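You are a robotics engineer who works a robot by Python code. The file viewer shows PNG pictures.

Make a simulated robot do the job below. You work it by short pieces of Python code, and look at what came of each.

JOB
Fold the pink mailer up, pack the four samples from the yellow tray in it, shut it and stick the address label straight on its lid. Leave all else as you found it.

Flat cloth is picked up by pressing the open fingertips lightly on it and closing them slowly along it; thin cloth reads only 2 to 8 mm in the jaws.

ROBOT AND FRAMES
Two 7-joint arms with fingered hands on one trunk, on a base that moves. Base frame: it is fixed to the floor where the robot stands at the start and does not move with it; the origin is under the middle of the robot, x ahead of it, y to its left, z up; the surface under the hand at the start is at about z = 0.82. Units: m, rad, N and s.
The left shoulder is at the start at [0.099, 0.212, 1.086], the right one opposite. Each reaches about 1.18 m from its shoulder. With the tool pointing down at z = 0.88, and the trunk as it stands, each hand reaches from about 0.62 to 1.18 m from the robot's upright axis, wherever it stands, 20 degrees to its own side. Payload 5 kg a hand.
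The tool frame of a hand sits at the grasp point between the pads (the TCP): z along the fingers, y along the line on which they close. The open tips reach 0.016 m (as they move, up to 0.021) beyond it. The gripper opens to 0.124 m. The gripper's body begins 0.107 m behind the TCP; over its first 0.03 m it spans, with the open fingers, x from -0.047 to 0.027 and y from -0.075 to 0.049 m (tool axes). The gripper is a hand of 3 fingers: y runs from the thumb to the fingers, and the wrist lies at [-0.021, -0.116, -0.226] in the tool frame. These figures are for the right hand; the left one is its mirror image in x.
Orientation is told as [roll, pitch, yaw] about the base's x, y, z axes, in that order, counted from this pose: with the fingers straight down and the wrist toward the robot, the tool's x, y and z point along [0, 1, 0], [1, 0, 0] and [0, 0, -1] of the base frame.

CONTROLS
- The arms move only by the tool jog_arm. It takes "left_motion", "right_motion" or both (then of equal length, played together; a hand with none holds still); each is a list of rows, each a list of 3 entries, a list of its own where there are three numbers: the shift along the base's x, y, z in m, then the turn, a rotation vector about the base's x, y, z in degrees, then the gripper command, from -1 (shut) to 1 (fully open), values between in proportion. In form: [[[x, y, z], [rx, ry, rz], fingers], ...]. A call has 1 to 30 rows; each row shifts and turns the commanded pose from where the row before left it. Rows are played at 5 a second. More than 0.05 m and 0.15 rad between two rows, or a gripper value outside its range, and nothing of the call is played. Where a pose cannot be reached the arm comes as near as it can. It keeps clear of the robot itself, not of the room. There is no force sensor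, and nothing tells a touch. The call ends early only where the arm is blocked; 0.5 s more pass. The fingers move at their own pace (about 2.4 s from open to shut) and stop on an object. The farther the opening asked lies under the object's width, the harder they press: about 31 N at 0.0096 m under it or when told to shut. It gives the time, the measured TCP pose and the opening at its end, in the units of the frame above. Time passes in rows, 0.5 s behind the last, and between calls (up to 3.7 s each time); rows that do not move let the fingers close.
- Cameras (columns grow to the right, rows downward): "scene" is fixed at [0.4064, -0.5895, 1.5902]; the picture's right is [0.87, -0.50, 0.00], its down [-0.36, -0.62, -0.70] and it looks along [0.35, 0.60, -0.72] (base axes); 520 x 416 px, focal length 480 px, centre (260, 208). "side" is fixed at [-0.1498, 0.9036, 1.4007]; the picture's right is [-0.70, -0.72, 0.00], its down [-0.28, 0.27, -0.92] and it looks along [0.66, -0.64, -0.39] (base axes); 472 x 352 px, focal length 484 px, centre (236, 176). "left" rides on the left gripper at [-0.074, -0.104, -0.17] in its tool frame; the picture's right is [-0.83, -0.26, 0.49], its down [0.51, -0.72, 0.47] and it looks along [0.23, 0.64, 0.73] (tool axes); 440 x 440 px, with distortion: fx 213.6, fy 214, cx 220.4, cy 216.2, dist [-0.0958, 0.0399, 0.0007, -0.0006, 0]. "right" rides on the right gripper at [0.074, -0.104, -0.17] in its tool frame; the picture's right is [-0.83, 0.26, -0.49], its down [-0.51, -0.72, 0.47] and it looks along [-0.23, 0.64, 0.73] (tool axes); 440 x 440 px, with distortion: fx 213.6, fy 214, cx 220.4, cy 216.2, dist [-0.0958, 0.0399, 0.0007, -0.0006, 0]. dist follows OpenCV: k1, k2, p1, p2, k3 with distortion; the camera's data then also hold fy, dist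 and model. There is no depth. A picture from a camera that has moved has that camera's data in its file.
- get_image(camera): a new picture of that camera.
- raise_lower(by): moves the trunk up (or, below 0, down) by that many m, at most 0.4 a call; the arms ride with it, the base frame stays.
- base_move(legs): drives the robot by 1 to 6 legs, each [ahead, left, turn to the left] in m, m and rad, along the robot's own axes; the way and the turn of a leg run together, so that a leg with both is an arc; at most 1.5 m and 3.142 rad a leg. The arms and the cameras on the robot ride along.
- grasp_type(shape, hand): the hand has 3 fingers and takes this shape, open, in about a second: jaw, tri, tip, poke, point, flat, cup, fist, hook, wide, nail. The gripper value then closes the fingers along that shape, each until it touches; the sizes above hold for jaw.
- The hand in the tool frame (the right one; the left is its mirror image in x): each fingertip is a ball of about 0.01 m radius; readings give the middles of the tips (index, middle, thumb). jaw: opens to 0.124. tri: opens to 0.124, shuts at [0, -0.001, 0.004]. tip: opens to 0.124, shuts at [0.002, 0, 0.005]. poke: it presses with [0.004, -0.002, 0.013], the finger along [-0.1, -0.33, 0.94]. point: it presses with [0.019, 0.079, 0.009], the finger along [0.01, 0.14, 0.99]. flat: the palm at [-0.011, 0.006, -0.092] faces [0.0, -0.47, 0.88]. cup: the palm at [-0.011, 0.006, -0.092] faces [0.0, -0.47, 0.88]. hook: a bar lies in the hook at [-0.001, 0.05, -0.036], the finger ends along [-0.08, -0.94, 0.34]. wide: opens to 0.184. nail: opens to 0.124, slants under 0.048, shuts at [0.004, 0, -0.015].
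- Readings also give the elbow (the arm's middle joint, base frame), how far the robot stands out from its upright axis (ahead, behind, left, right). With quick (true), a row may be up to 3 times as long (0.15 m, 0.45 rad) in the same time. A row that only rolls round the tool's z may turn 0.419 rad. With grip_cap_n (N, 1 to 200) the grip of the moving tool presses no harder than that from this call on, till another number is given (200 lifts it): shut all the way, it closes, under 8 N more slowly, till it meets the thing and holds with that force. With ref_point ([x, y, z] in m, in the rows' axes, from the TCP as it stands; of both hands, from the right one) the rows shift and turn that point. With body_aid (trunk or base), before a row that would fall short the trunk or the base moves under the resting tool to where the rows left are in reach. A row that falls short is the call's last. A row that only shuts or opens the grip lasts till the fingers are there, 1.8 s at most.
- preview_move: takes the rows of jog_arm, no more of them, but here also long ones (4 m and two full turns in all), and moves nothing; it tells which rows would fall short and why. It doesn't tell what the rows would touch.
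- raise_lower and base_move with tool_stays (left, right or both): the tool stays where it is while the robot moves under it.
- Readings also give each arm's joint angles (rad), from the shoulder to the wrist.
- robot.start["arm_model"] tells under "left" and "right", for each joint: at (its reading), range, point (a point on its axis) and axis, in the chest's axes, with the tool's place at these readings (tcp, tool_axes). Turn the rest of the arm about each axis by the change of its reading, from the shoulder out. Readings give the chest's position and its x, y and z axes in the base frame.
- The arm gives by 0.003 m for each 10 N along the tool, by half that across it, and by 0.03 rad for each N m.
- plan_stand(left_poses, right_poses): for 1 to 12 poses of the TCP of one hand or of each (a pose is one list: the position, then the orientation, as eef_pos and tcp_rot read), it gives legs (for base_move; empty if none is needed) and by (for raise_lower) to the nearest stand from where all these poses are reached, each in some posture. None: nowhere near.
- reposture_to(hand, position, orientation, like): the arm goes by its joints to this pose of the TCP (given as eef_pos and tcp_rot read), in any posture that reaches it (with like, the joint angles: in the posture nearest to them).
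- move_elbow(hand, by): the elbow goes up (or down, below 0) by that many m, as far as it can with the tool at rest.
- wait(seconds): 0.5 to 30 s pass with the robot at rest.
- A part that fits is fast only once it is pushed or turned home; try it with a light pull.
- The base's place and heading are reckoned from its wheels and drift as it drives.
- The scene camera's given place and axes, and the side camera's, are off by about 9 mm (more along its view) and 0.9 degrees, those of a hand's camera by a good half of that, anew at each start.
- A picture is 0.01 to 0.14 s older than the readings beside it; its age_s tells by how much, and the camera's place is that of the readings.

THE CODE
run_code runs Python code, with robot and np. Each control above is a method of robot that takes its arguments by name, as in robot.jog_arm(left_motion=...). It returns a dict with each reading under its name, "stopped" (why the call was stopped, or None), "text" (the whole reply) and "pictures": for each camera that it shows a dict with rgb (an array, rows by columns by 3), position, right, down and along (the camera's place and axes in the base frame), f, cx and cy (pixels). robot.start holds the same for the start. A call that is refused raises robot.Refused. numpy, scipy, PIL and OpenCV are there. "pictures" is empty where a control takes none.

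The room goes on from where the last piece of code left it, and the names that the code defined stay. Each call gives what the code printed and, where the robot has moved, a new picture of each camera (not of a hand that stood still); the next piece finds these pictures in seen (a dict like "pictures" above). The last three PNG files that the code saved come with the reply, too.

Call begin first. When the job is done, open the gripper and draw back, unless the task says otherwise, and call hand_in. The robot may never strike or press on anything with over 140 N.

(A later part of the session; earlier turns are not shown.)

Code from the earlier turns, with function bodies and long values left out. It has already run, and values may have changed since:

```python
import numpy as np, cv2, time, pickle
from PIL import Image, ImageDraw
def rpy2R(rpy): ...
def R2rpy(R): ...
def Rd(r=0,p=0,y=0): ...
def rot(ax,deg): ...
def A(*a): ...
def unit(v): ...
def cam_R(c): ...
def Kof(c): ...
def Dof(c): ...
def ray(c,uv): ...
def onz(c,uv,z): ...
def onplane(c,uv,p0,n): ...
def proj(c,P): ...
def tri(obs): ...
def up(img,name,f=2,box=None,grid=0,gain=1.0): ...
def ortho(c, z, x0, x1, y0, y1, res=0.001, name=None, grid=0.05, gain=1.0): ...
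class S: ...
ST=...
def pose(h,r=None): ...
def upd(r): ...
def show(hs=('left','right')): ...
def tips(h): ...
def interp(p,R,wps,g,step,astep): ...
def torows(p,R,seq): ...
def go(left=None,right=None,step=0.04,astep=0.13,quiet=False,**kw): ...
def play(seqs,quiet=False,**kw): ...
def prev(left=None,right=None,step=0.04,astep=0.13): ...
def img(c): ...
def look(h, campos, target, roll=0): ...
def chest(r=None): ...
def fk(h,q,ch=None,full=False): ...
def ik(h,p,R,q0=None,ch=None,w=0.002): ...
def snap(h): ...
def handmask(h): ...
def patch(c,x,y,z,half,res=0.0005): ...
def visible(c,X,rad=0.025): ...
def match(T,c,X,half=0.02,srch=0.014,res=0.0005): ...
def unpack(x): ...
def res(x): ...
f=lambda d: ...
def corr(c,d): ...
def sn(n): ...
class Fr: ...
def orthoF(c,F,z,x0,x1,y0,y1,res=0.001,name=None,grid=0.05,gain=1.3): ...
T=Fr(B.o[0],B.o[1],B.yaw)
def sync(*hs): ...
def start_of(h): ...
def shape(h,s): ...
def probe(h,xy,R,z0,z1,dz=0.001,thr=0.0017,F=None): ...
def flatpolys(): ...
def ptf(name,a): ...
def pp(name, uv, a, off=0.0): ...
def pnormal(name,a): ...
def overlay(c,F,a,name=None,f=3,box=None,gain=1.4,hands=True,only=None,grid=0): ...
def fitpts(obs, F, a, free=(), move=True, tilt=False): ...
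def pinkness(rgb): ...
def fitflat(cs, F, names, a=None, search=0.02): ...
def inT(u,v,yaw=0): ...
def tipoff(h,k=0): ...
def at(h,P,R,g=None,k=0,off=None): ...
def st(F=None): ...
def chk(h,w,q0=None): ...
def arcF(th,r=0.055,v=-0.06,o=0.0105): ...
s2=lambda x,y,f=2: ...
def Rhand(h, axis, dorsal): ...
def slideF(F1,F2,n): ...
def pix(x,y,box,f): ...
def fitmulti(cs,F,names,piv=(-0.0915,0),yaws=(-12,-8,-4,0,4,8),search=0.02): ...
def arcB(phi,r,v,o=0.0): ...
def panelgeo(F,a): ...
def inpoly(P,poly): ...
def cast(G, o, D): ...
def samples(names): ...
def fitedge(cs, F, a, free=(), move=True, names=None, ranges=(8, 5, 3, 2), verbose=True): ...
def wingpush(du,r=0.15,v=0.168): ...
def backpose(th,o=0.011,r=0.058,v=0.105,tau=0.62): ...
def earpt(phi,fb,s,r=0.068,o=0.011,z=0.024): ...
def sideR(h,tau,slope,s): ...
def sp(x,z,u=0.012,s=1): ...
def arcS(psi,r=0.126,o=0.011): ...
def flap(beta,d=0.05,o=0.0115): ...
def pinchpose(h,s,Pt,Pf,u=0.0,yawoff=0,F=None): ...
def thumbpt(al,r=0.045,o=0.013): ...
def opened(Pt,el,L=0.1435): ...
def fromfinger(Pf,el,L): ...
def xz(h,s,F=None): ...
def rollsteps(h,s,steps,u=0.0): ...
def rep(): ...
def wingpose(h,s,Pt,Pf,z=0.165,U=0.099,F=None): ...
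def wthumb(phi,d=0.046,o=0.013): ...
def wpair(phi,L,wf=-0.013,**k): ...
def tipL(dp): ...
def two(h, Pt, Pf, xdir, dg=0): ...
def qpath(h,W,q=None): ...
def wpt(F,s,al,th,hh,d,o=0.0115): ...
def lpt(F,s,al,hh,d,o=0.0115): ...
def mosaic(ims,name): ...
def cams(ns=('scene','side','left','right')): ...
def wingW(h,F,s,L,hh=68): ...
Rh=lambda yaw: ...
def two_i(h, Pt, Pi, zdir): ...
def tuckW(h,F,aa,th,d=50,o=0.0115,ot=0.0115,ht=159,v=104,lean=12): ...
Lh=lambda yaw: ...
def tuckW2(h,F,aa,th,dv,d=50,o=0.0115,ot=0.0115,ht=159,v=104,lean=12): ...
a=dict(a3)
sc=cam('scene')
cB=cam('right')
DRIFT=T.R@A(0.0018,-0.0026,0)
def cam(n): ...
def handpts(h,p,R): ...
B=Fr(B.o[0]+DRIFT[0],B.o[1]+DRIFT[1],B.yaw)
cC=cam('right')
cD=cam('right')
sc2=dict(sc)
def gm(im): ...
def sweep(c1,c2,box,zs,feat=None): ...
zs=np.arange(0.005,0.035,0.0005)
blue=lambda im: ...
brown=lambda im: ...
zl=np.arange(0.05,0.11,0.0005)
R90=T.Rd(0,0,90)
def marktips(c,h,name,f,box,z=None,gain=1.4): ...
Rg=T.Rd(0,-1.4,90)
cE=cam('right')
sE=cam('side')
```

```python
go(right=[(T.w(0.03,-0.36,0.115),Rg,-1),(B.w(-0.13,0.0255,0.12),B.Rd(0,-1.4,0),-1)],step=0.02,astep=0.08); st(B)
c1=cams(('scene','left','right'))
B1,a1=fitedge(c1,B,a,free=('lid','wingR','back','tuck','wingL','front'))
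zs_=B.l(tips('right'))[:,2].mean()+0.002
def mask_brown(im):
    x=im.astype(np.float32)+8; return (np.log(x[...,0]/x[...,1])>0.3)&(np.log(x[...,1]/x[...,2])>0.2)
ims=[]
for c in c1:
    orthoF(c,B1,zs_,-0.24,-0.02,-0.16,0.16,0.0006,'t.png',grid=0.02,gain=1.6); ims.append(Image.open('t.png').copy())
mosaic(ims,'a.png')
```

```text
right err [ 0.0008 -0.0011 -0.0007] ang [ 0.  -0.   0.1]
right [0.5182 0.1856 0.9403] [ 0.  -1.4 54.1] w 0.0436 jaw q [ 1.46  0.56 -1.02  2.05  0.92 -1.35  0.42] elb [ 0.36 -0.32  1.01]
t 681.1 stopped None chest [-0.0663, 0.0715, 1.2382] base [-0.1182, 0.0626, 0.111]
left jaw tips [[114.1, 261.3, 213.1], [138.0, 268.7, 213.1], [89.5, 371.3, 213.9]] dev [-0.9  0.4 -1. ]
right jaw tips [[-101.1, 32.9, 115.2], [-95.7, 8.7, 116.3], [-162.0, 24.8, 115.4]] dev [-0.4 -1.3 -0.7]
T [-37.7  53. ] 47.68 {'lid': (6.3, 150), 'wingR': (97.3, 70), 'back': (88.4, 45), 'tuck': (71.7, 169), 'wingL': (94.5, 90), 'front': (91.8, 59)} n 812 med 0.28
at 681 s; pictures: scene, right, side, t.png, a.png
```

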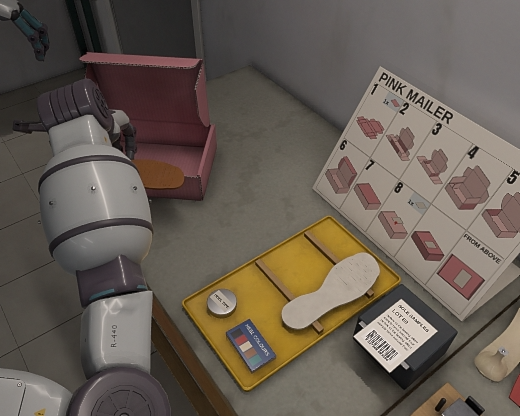

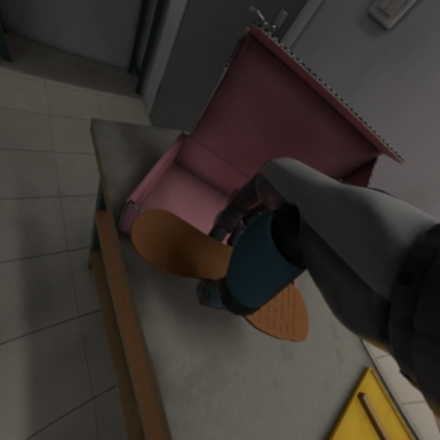

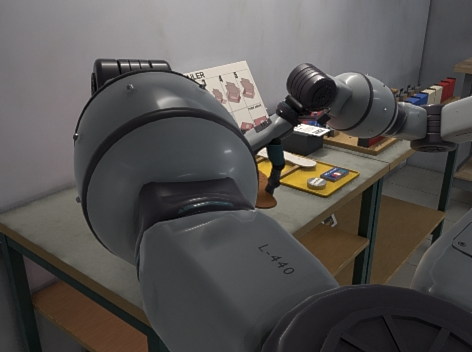

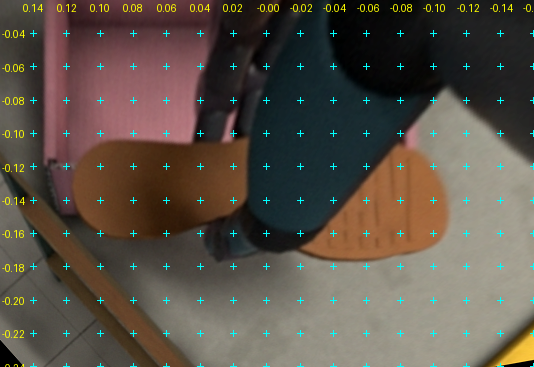

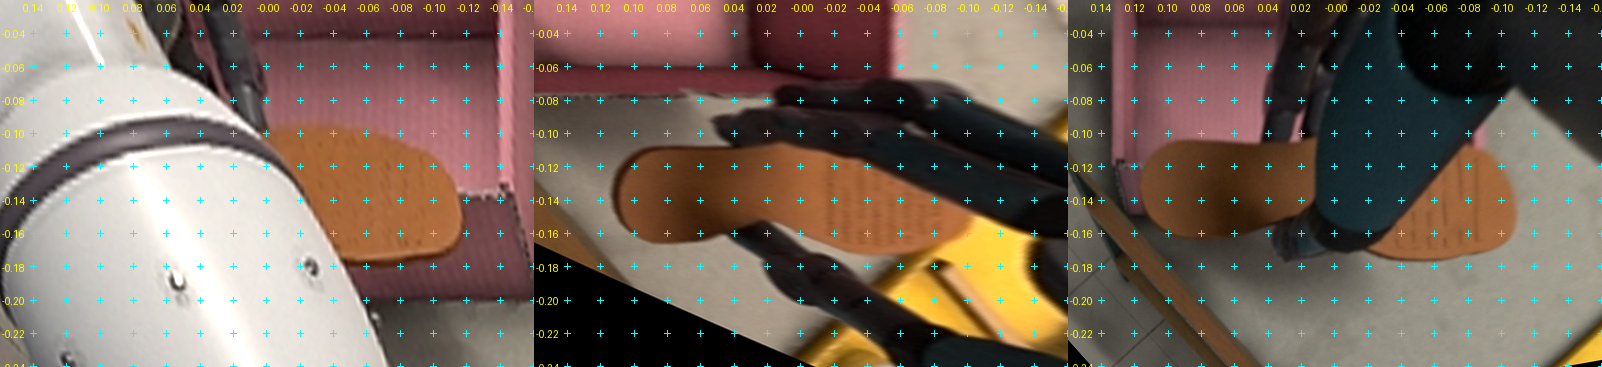

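```python
B=B1; a=a1; Rb=B.Rd(0,-1.4,0); v0=0.0245
go(right=[(B.w(-0.03,v0,0.112),Rb,-1),(B.w(-0.015,v0,0.085),Rb,-1)],step=0.015,quiet=True)
cF=cam('right')
go(right=[(B.w(-0.005,v0,0.06),Rb,-1),(B.w(0.016,v0,0.035),Rb,-1),(B.w(0.016,v0,0.0215),Rb,-1)],step=0.008); st(B)
cG=cam('right')
go(right=[(None,None,-0.1)]*3,quiet=True); st(B)
go(right=[(B.w(0.012,v0,0.05),Rb,-0.1),(B.w(-0.02,v0,0.115),Rb,-0.1),(B.w(-0.13,-0.06,0.14),Rb,-0.06)],step=0.02)
c1=cams(('scene','left','right'))
B1,a1=fitedge(c1,B,a,free=('lid','wingR','back','tuck','wingL','front'))
mosaic([up(cF,None,2,(60,100,360,400),gain=1.6),up(cG,None,2,(60,100,360,400),gain=1.6),Image.fromarray(orthoF(c1[2],B1,0.007,-0.11,0.11,-0.15,0.15,0.0006,None,gain=1.6))],'a.png')
```

```text
right err [ 0.0006  0.0008 -0.0006] ang [ 0.1  0.  -0.1]
right [0.6045 0.3034 0.8419] [ 0.1 -1.4 54.1] w 0.0427 jaw q [ 1.46  0.3  -1.12  1.63  0.81 -1.17  0.3 ] elb [ 0.38 -0.21  0.98]
t 686.1 stopped None chest [-0.0644, 0.0709, 1.2369] base [-0.1182, 0.0626, 0.111]
left jaw tips [[116.4, 261.5, 213.2], [140.3, 268.8, 213.2], [92.1, 371.6, 214.0]] dev [-1.   0.2 -0.9]
right jaw tips [[46.3, 33.0, 16.8], [51.7, 8.8, 17.9], [-15.3, 26.1, 16.7]] dev [ 1.  -0.1 -0.6]
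left jaw tips [[116.3, 261.6, 213.2], [140.2, 268.8, 213.2], [92.0, 371.6, 214.0]] dev [-1.1  0.2 -0.9]
right jaw tips [[54.0, 32.8, 17.0], [60.9, 8.6, 16.7], [-21.7, 24.5, 17.0]] dev [ 0.8 -0.5 -0.3]
right err [ 0.0012  0.0014 -0.0011] ang [ 0.1 -0.1  0. ]
right [0.5883 0.1362 0.9599] [ 0.  -1.5 54.3] w 0.0573 jaw q [ 1.5   0.62 -0.96  1.93  1.05 -1.3   0.25] elb [ 0.36 -0.35  1.03]
t 691.3 stopped None chest [-0.0645, 0.071, 1.2371] base [-0.1182, 0.0626, 0.111]
T [-37.3  61.4] 47.43 {'lid': (3.1, 145), 'wingR': (91.8, 66), 'back': (91.0, 38), 'tuck': (73.6, 157), 'wingL': (99.3, 97), 'front': (90.5, 124)} n 976 med 0.53
at 691 s; pictures: scene, right, side, a.png
```

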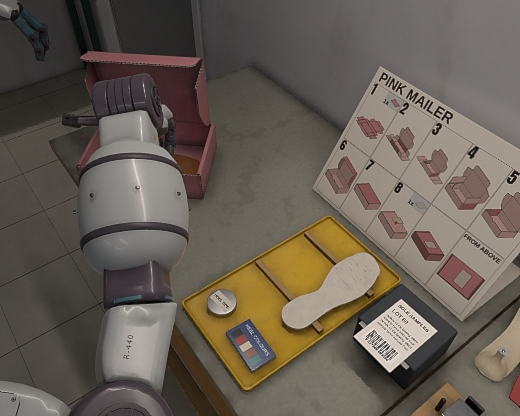

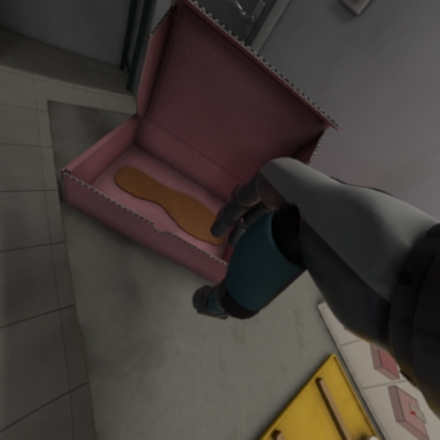

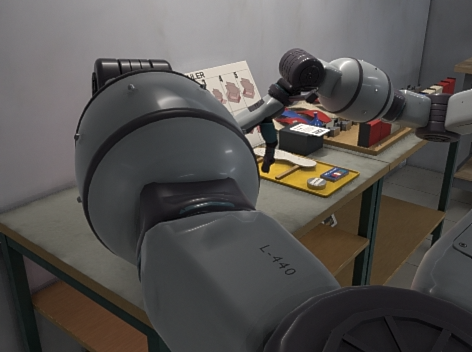

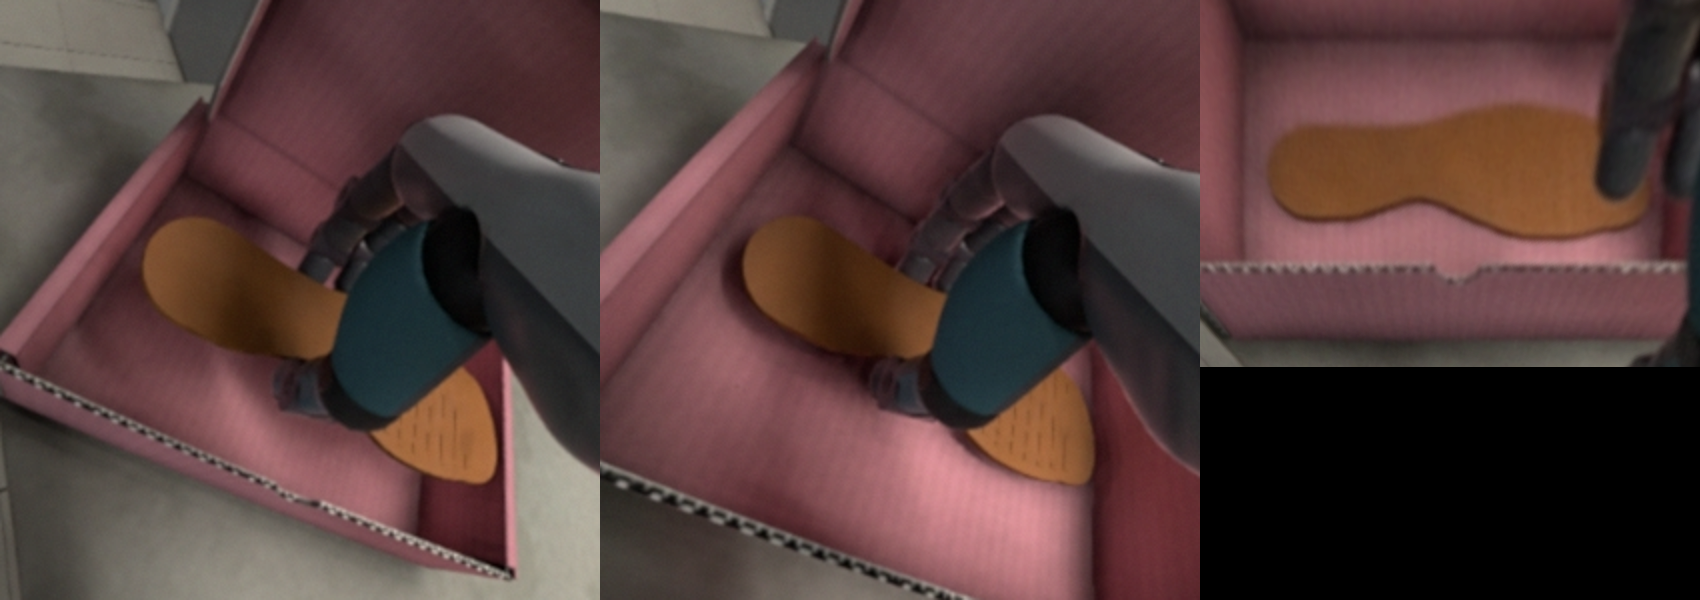

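```python
go(right=[(T.w(-0.03,-0.36,0.14),T.Rd(0,0,75),-0.06),(T.w(0.039,-0.459,0.13),Rg,-0.06),(T.w(0.039,-0.459,0.04),Rg,-0.06)],step=0.025,astep=0.1)
st(T)
cE=cam('right'); sE=cam('side'); c1=cams(('scene','left'))
B1,a1=fitedge(c1,B,a,free=('lid','wingR','back','tuck','wingL','front'))
orthoF(cE,T,0.0175,-0.08,0.12,-0.58,-0.40,0.0004,'b.png',grid=0.02,gain=1.3); i1=Image.open('b.png').copy()
orthoF(c1[0],B1,0.007,-0.11,0.11,-0.15,0.15,0.0005,'b.png',grid=0.02,gain=1.5); i2=Image.open('b.png').copy()
mosaic([i1,i2],'b.png')
mosaic([marktips(cE,'right',None,3,(80,130,320,400),0.016),marktips(sE,'right',None,6,(230,90,360,210))],'a.png')
```

```text
right err [-0.0005 -0.0001 -0.0015] ang [ 0.1  0.1 -0. ]
right [ 0.7485 -0.2247  0.8595] [ 0.1 -1.5 96.5] w 0.0573 jaw q [ 1.55  0.73 -0.83  0.97  1.72 -1.59 -1.46] elb [ 0.35 -0.39  1.07]
t 696.0 stopped None chest [-0.0644, 0.0706, 1.2373] base [-0.1182, 0.0626, 0.111]
left jaw tips [[-151.7, 316.8, 213.4], [-140.9, 339.4, 213.4], [-249.4, 373.0, 214.2]] dev [ 0.2  1.  -0.7]
right jaw tips [[29.8, -420.9, 34.9], [54.5, -419.9, 34.2], [37.7, -499.0, 33.2]] dev [-0.5 -0.  -1.5]
T [-37.  61.] 47.49 {'lid': (3.6, 109), 'wingR': (92.2, 68), 'back': (90.8, 32), 'tuck': (71.5, 104), 'wingL': (100.0, 83), 'front': (90.7, 115)} n 817 med 0.43
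at 696 s; pictures: scene, right, side, b.png, a.png
```

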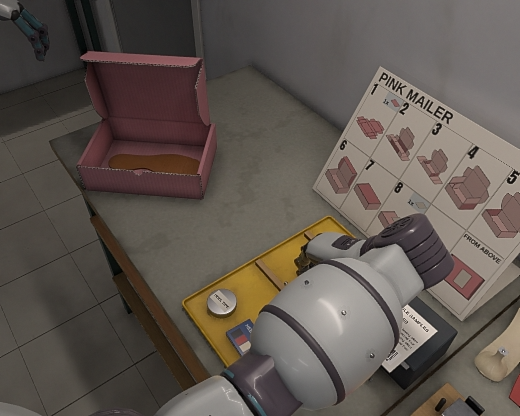

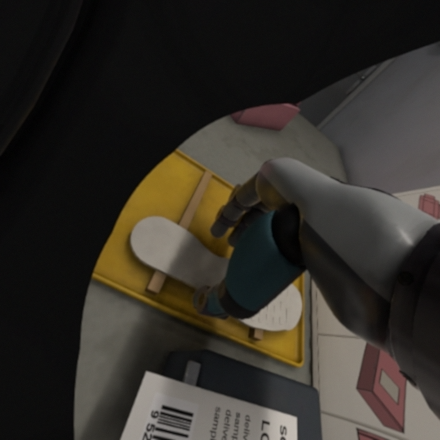

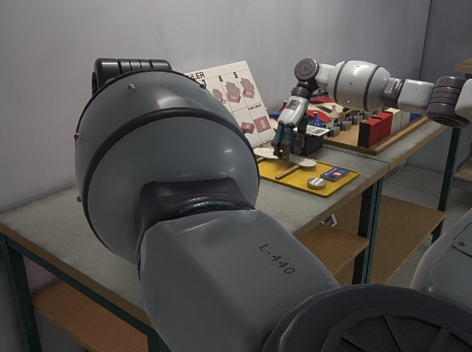

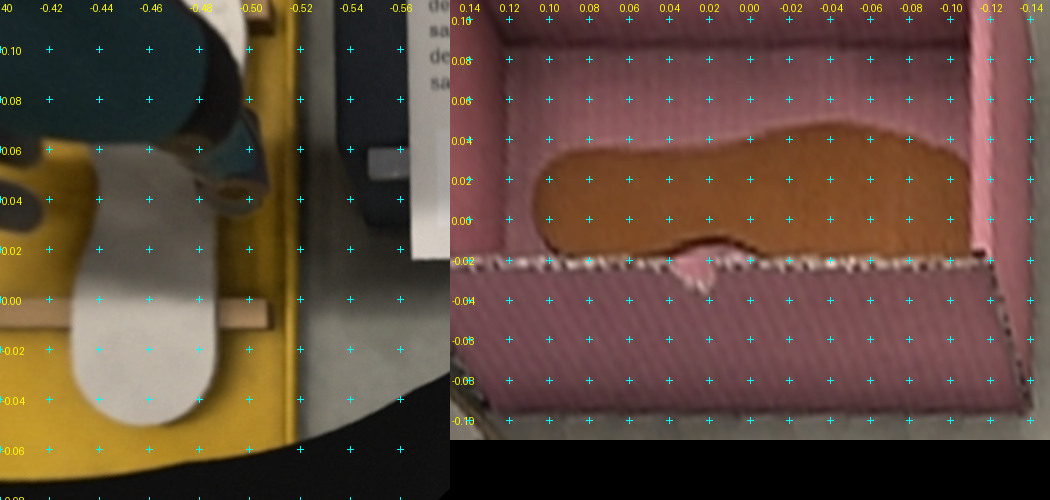

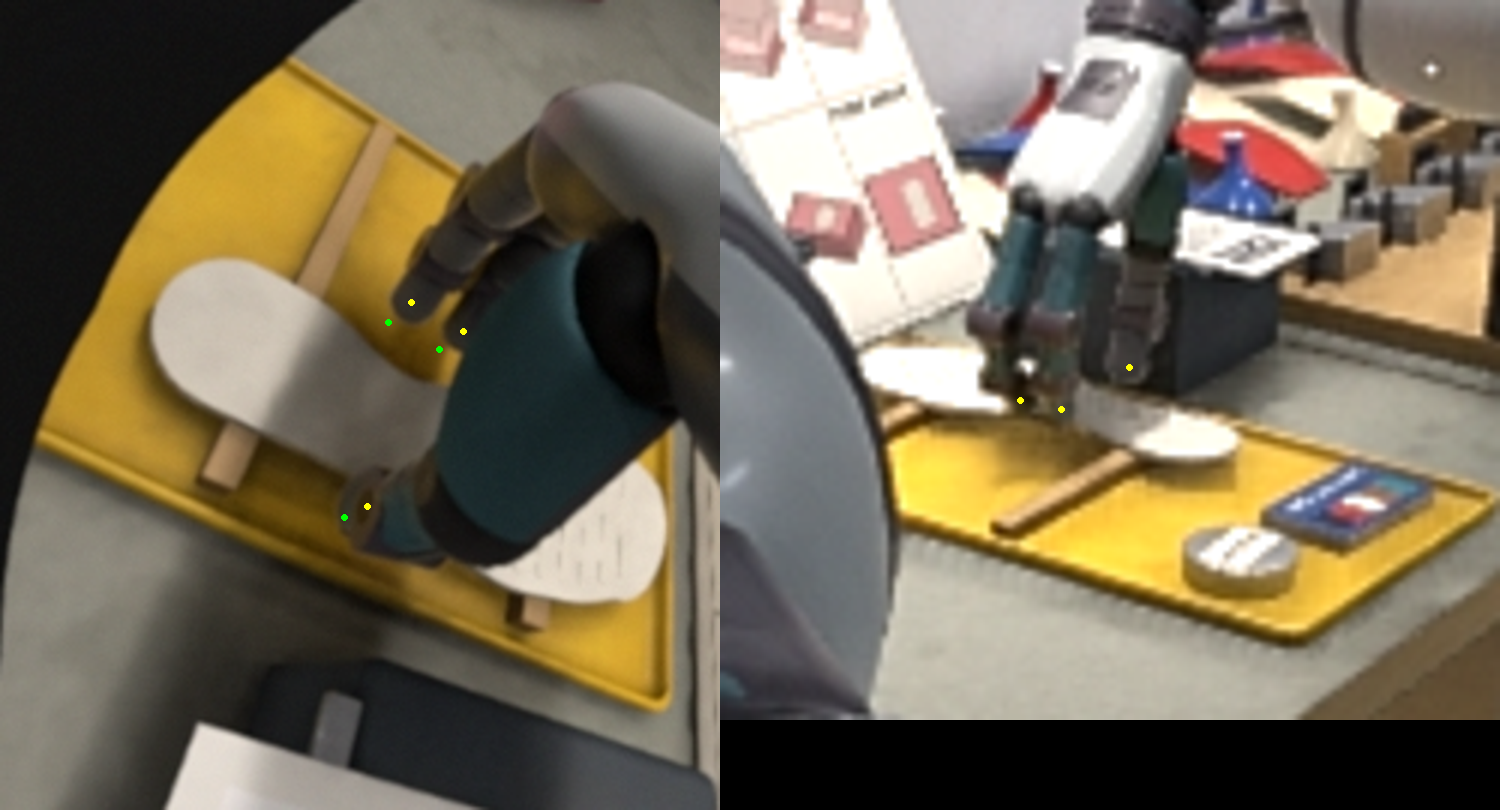

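```python
go(right=[(T.w(0.039,-0.459,0.028),Rg,-0.06),(T.w(0.039,-0.4565,0.026),Rg,-0.06),(T.w(0.039,-0.456,0.0208),Rg,-0.06)],step=0.004,quiet=True); st(T)
go(right=[(None,None,-1)]*3,grip_cap_n=12); st(T)
go(right=[(T.w(0.039,-0.455,0.06),Rg,-1)],step=0.008,quiet=True)
go(right=[(T.w(0.03,-0.42,0.115),T.Rd(0,-1.4,86),-1),(T.w(-0.03,-0.28,0.12),T.Rd(0,-1.4,72),-1)],step=0.02,astep=0.08)
c1=cams(('scene','left','right'))
a=dict(a,wingR=97,wingL=95.5,back=89,front=90.5)
B1,a1=fitedge(c1[:1],inT(-0.034,0.058,47.5),a,free=('lid','tuck'))
B2,a2=fitedge([c1[0],c1[2]],B1,a1,free=('lid','tuck','wingL','wingR'))
mosaic([overlay(c1[0],B1,a1,None,3),marktips(c1[2],'right',None,2,(60,60,380,400))],'a.png')
```

```text
left jaw tips [[-151.9, 316.9, 213.2], [-141.1, 339.5, 213.2], [-249.6, 373.1, 214.0]] dev [ 0.   1.1 -0.9]
right jaw tips [[30.8, -418.0, 17.3], [55.5, -417.0, 16.5], [40.3, -496.3, 17.0]] dev [ 0.6 -0.1  0.2]
right err [ 0.0006 -0.0002  0.0003] ang [0.1 0.1 0. ]
right [ 0.7493 -0.2218  0.8421] [ 0.1 -1.5 96.6] w 0.0422 jaw q [ 1.53  0.71 -0.83  0.95  1.71 -1.57 -1.48] elb [ 0.35 -0.39  1.06]
t 699.1 stopped None chest [-0.0646, 0.0708, 1.2373] base [-0.1182, 0.0626, 0.111]
left jaw tips [[-151.9, 316.9, 213.2], [-141.1, 339.5, 213.2], [-249.6, 373.1, 214.0]] dev [ 0.   1.1 -0.9]
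right jaw tips [[31.0, -430.8, 16.4], [56.0, -426.6, 17.1], [39.5, -494.2, 16.0]] dev [ 0.6 -0.2  0.3]
right err [ 0.0009  0.0006 -0.0009] ang [ 0.1 -0.1 -0.2]
right [ 0.6609 -0.0541  0.9401] [-0.1 -1.5 78.4] w 0.041 jaw q [ 1.47  0.82 -0.84  1.62  1.58 -1.3  -0.66] elb [ 0.31 -0.43  1.06]
t 703.6 stopped None chest [-0.0648, 0.0716, 1.2396] base [-0.1182, 0.0626, 0.111]
T [-34.7  57.2] 48.32 {'lid': (3.6, 64), 'tuck': (75.9, 59)} n 474 med 0.37
T [-35.1  57.3] 48.16 {'lid': (3.6, 112), 'tuck': (76.3, 94), 'wingL': (94.3, 61), 'wingR': (98.2, 92)} n 903 med 0.39
at 704 s; pictures: scene, right, side, a.png
```

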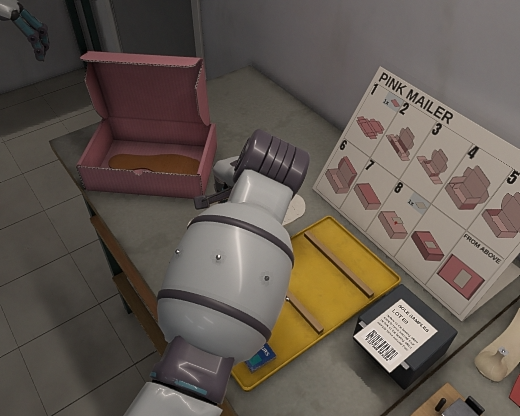

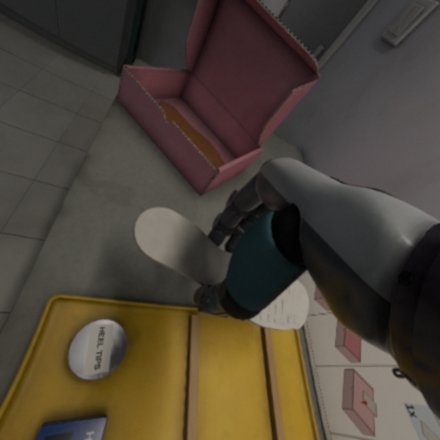

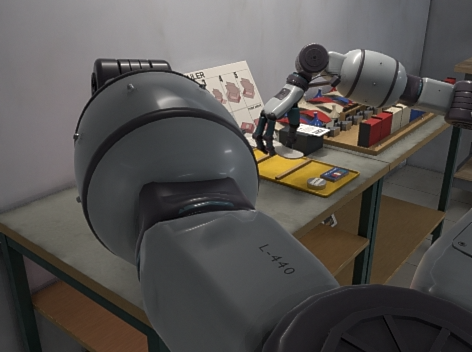

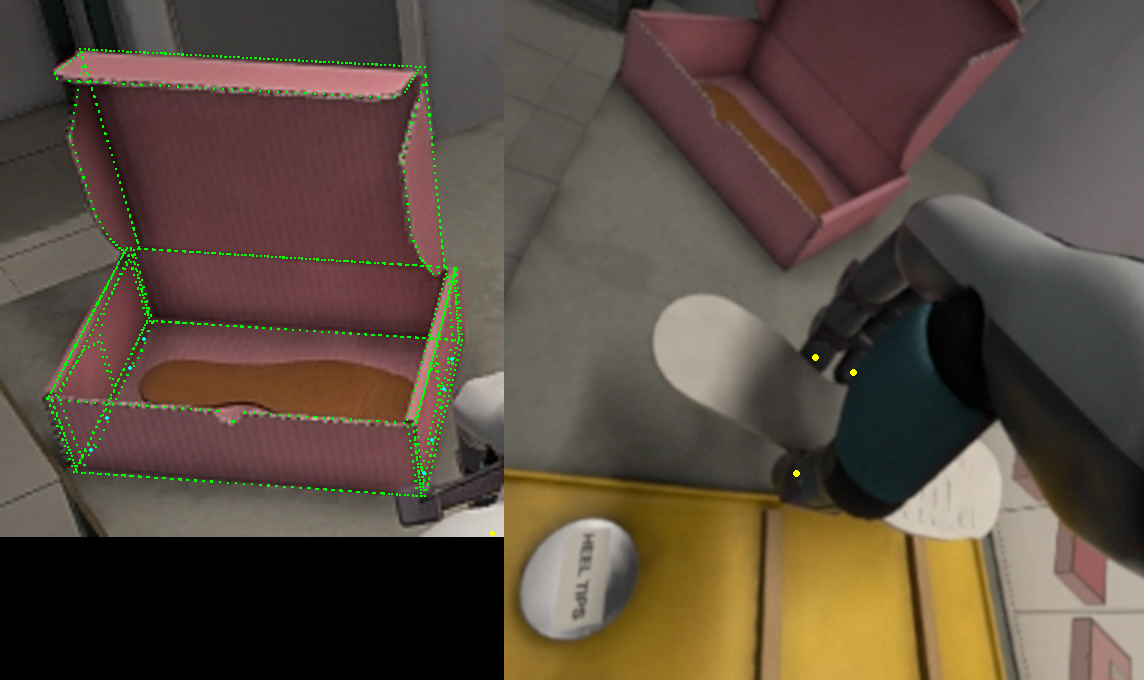

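```python
B=B2; a=dict(a2); Rb=B.Rd(0,-1.4,0)
go(right=[(B.w(-0.13,0.027,0.12),Rb,-1)],step=0.02,astep=0.08); st(B)
c1=cams(('scene','left','right'))
zs_=B.l(tips('right'))[:,2].mean()+0.0
ims=[]
for c in c1:
    orthoF(c,B,zs_,-0.24,-0.02,-0.16,0.16,0.0006,'t.png',grid=0.02,gain=1.6); ims.append(Image.open('t.png').copy())
mosaic(ims,'a.png'); up(c1[1],'t.png',4,(280,20,440,220),gain=1.5);
```

```text
right err [-0.0004  0.0015 -0.0017] ang [-0.2  0.  -0.2]
right [0.5189 0.1908 0.9393] [-0.1 -1.2 54.5] w 0.041 jaw q [ 1.46  0.55 -1.01  2.05  0.92 -1.35  0.41] elb [ 0.36 -0.32  1.  ]
t 707.0 stopped None chest [-0.065, 0.0718, 1.2375] base [-0.1182, 0.0626, 0.111]
left jaw tips [[115.6, 259.3, 212.4], [139.6, 266.3, 212.4], [92.3, 369.6, 213.2]] dev [ 1.  -0.2 -1.7]
right jaw tips [[-103.6, 36.7, 113.4], [-100.3, 12.6, 114.3], [-167.8, 29.1, 112.9]] dev [ 1.   1.2 -1.7]
at 707 s; pictures: scene, right, side, a.png, t.png
```

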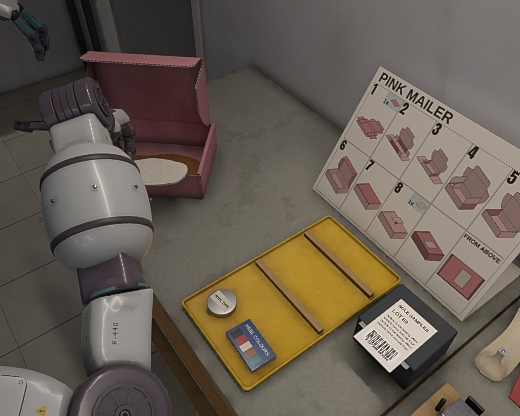

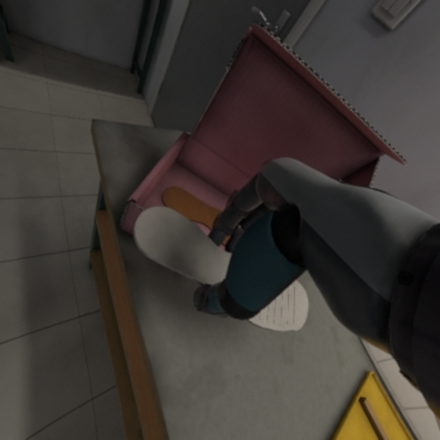

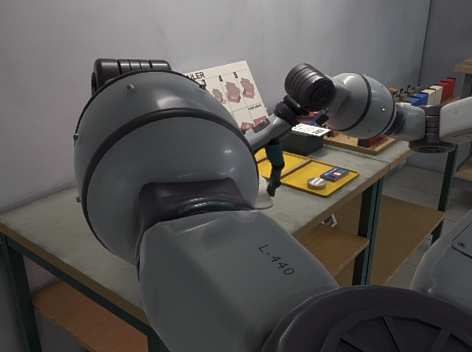

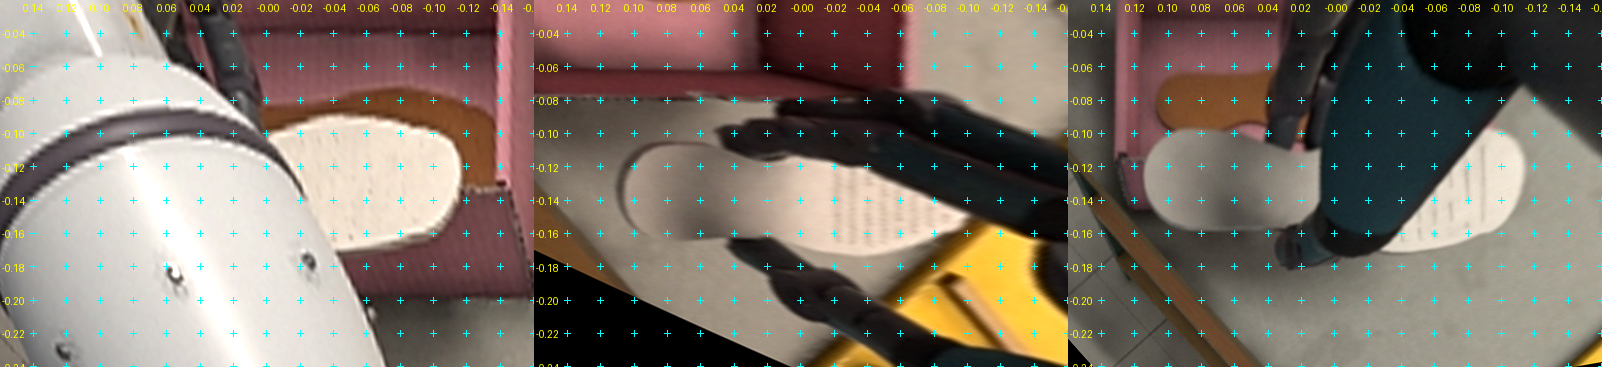

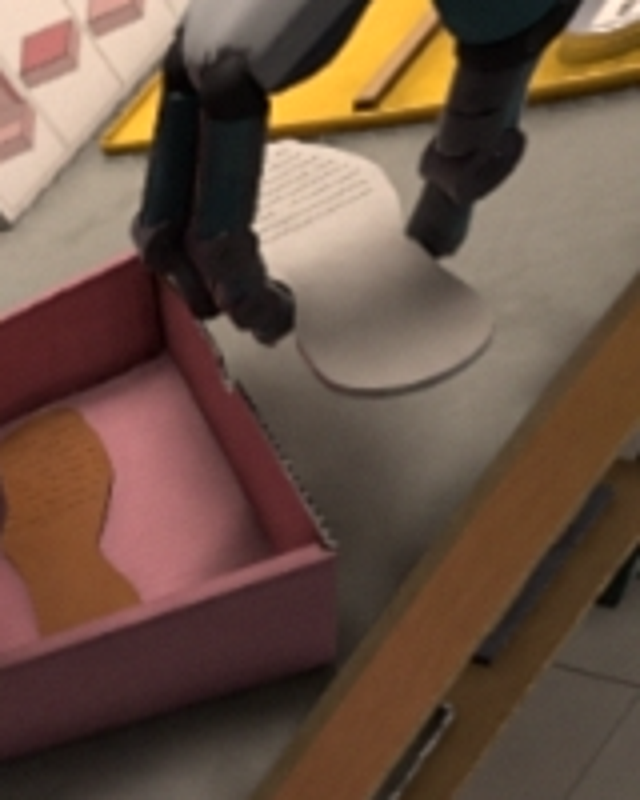

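```python
v0=0.027
go(right=[(B.w(-0.03,v0,0.112),Rb,-1),(B.w(-0.012,v0,0.085),Rb,-1)],step=0.015,quiet=True)
go(right=[(B.w(-0.002,v0,0.06),Rb,-1),(B.w(0.009,v0,0.038),Rb,-1),(B.w(0.009,v0,0.0245),Rb,-1)],step=0.008); st(B)
cG=cam('right')
go(right=[(None,None,-0.12)]*3,quiet=True); st(B)
go(right=[(B.w(0.005,v0,0.05),Rb,-0.12),(B.w(-0.025,v0,0.115),Rb,-0.12),(B.w(-0.13,-0.06,0.14),Rb,0.2)],step=0.02,quiet=True)
Rc=T.Rd(0,-1.4,-2.5)
go(right=[(T.w(-0.12,-0.30,0.13),T.Rd(0,0,20),0.2),(T.w(-0.120,-0.455,0.10),Rc,0.2),(T.w(-0.120,-0.455,0.04),Rc,0.2)],step=0.025,astep=0.1); st(T)
c1=cams(('scene','left','right'))
B1,a1=fitedge(c1[:1],B,a,free=('lid',))
orthoF(c1[0],B1,0.011,-0.11,0.11,-0.15,0.15,0.0005,'b.png',grid=0.02,gain=1.5); i2=Image.open('b.png').copy()
orthoF(c1[2],T,0.0125,-0.2,-0.04,-0.54,-0.31,0.0004,'b.png',grid=0.02,gain=1.3); i1=Image.open('b.png').copy()
mosaic([i2,i1,marktips(c1[2],'right',None,2,(60,130,320,400),0.012)],'b.png')
```

```text
right err [ 0.0008  0.0006 -0.0012] ang [-0.   0.  -0.1]
right [0.6004 0.3034 0.8443] [ 0.  -1.4 54.6] w 0.0412 jaw q [ 1.46  0.3  -1.12  1.64  0.81 -1.18  0.3 ] elb [ 0.38 -0.21  0.98]
t 712.0 stopped None chest [-0.0655, 0.071, 1.2371] base [-0.1182, 0.0626, 0.111]
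left jaw tips [[115.3, 258.9, 212.7], [139.3, 265.9, 212.7], [91.9, 369.2, 213.5]] dev [ 0.6 -0.5 -1.4]
right jaw tips [[35.4, 35.2, 18.5], [37.6, 11.1, 18.7], [-28.2, 26.6, 18.2]] dev [ 0.9 -0.3 -1.2]
left jaw tips [[114.5, 259.2, 213.3], [138.5, 266.3, 213.3], [91.2, 369.5, 214.1]] dev [-0.1 -0.2 -0.8]
right jaw tips [[46.8, 34.8, 19.2], [47.3, 10.5, 19.0], [-29.2, 26.4, 18.5]] dev [ 0.8 -0.4 -1. ]
right err [ 0.0009 -0.0012 -0.0005] ang [-0.3 -0.   0.3]
right [ 0.5915 -0.24    0.8605] [-0.3 -1.4  4.4] w 0.0722 jaw q [ 1.08  1.24 -0.77  2.07  0.77 -1.1   0.86] elb [ 0.15 -0.57  1.09]
t 720.9 stopped None chest [-0.0654, 0.0712, 1.2372] base [-0.1182, 0.0626, 0.111]
left jaw tips [[-151.7, 315.5, 213.5], [-141.0, 338.1, 213.5], [-249.5, 371.7, 214.3]] dev [ 0.2 -0.3 -0.6]
right jaw tips [[-71.4, -449.1, 35.9], [-73.3, -472.9, 35.7], [-166.0, -454.6, 34.4]] dev [ 0.7 -1.3 -0.5]
T [-34.4  57.3] 48.13 {'lid': (3.5, 62)} n 458 med 0.31
at 721 s; pictures: scene, right, side, b.png
```

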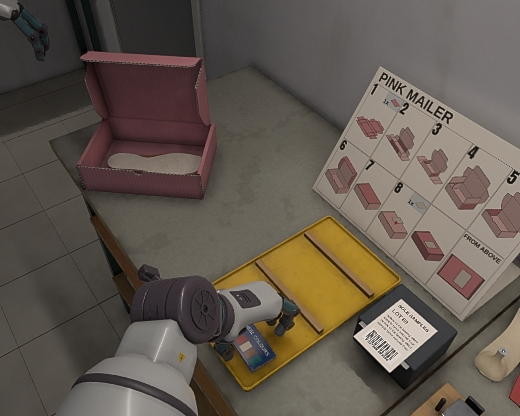

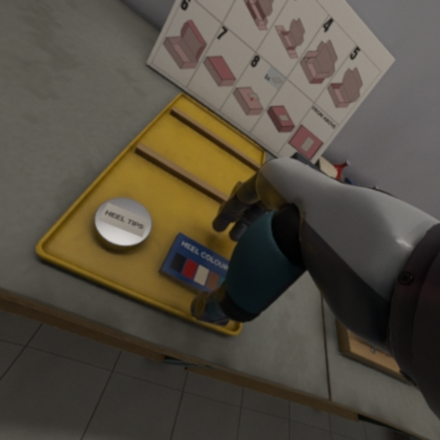

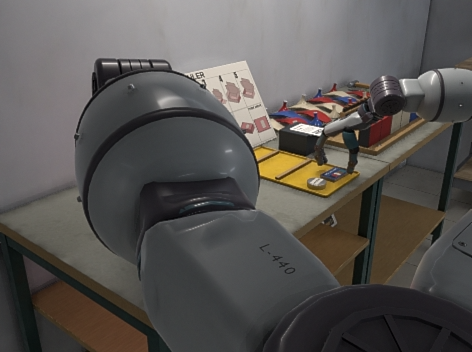

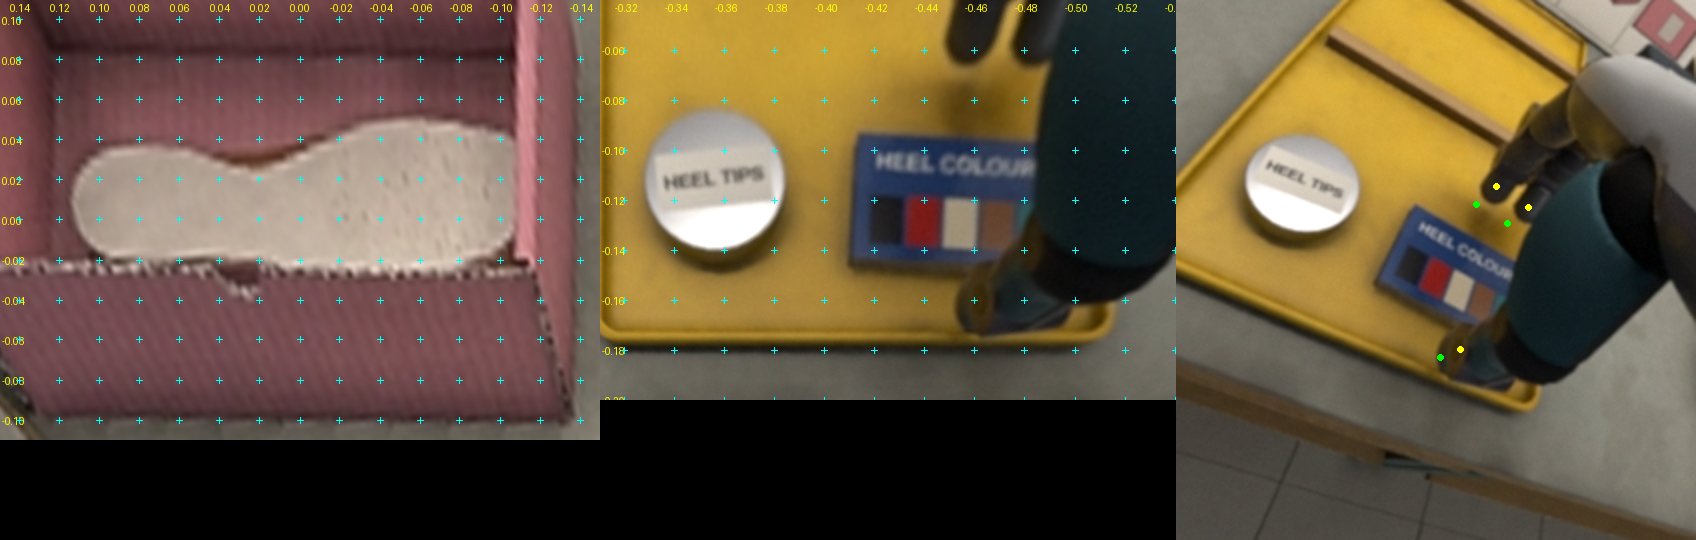

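```python
Rc=T.Rd(0,-0.5,-2.0); Pc=(-0.119,-0.4535)
go(right=[(T.w(*Pc,0.035),Rc,-0.03)]*3,quiet=True); st(T)
for z in (0.024,0.019,0.0175,0.016):
    go(right=[(T.w(*Pc,z),Rc,-0.03)],step=0.005,quiet=True); print(z,(T.l(tips('right'))*1000).round(1).tolist(),((pose('right')[0]-ST.cmd['right'][0])*1000).round(1))
```

```text
left jaw tips [[-151.8, 315.6, 213.3], [-141.1, 338.2, 213.3], [-249.6, 371.8, 214.1]] dev [ 0.1 -0.2 -0.8]
right jaw tips [[-80.8, -446.6, 28.6], [-80.6, -470.2, 29.6], [-157.9, -453.0, 29.1]] dev [ 0.3 -0.5 -1.5]
0.024 [[-78.3, -445.6, 18.8], [-79.2, -469.3, 19.4], [-159.5, -451.0, 18.9]] [ 0.6  0.6 -0.3]
0.019 [[-78.0, -446.2, 16.1], [-78.9, -469.9, 16.8], [-159.2, -451.6, 16.4]] [ 1.  -0.   2.1]
0.0175 [[-77.8, -446.1, 15.9], [-78.7, -469.8, 16.5], [-159.0, -451.5, 16.2]] [1.2 0.1 3.4]
0.016 [[-77.9, -445.9, 15.7], [-78.8, -469.6, 16.3], [-159.1, -451.5, 16.1]] [1.1 0.2 4.7]
at 724 s; pictures: scene, right, side
```

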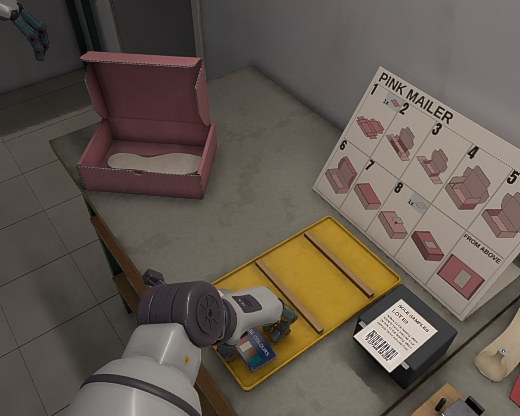

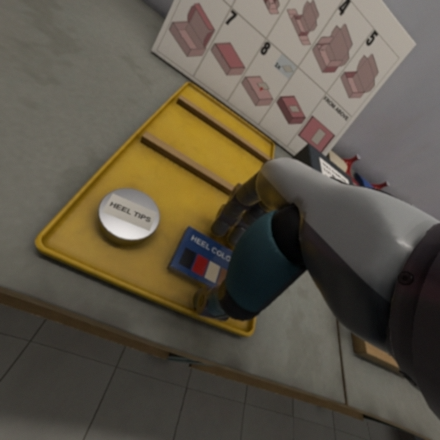

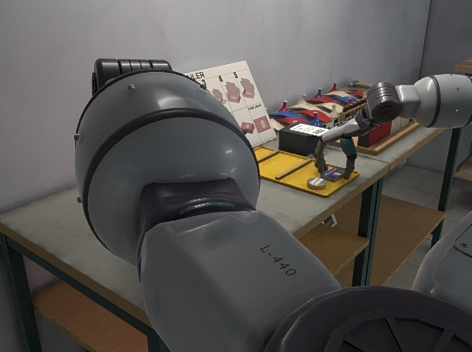

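```python
go(right=[(T.w(*Pc,0.0195),Rc,-0.03)],quiet=True)
go(right=[(None,None,-1)]*4,grip_cap_n=12); st(T)
go(right=[(T.w(*Pc,0.06),Rc,-1)],step=0.006); st(T)
c1=cams(('scene','side','right'))
mosaic([marktips(c1[2],'right',None,3,(100,170,320,380)),marktips(c1[1],'right',None,7,(290,120,380,210)),marktips(c1[0],'right',None,5,(190,270,320,400))],'a.png')
```

```text
right err [ 0.0005 -0.     -0.0007] ang [-0.4  0.1 -0.1]
right [ 0.5919 -0.2372  0.8398] [-0.3 -0.4  4.5] w 0.0441 jaw q [ 1.08  1.22 -0.8   2.04  0.75 -1.08  0.86] elb [ 0.15 -0.56  1.09]
t 726.6 stopped None chest [-0.0656, 0.0706, 1.2394] base [-0.1182, 0.0626, 0.111]
left jaw tips [[-152.0, 315.7, 212.0], [-141.3, 338.3, 212.0], [-249.8, 371.9, 212.8]] dev [-0.1 -0.1 -2.1]
right jaw tips [[-88.3, -446.8, 14.1], [-88.5, -469.6, 14.4], [-153.3, -452.3, 14.7]] dev [ 0.5 -0.1 -0.7]
right err [ 0.0018  0.0007 -0.0016] ang [-0.3 -0.  -0.4]
right [ 0.5932 -0.2365  0.8794] [-0.3 -0.5  4.2] w 0.044 jaw q [ 1.12  1.24 -0.76  2.07  0.81 -1.14  0.84] elb [ 0.15 -0.56  1.1 ]
t 728.3 stopped None chest [-0.0653, 0.0704, 1.2394] base [-0.1182, 0.0626, 0.111]
left jaw tips [[-152.0, 315.5, 213.1], [-141.3, 338.1, 213.1], [-249.8, 371.7, 213.9]] dev [-0.1 -0.3 -1. ]
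right jaw tips [[-86.9, -446.4, 53.7], [-87.2, -469.2, 54.1], [-151.9, -451.6, 54.2]] dev [ 1.8  0.5 -1.6]
at 728 s; pictures: scene, right, side, a.png
```

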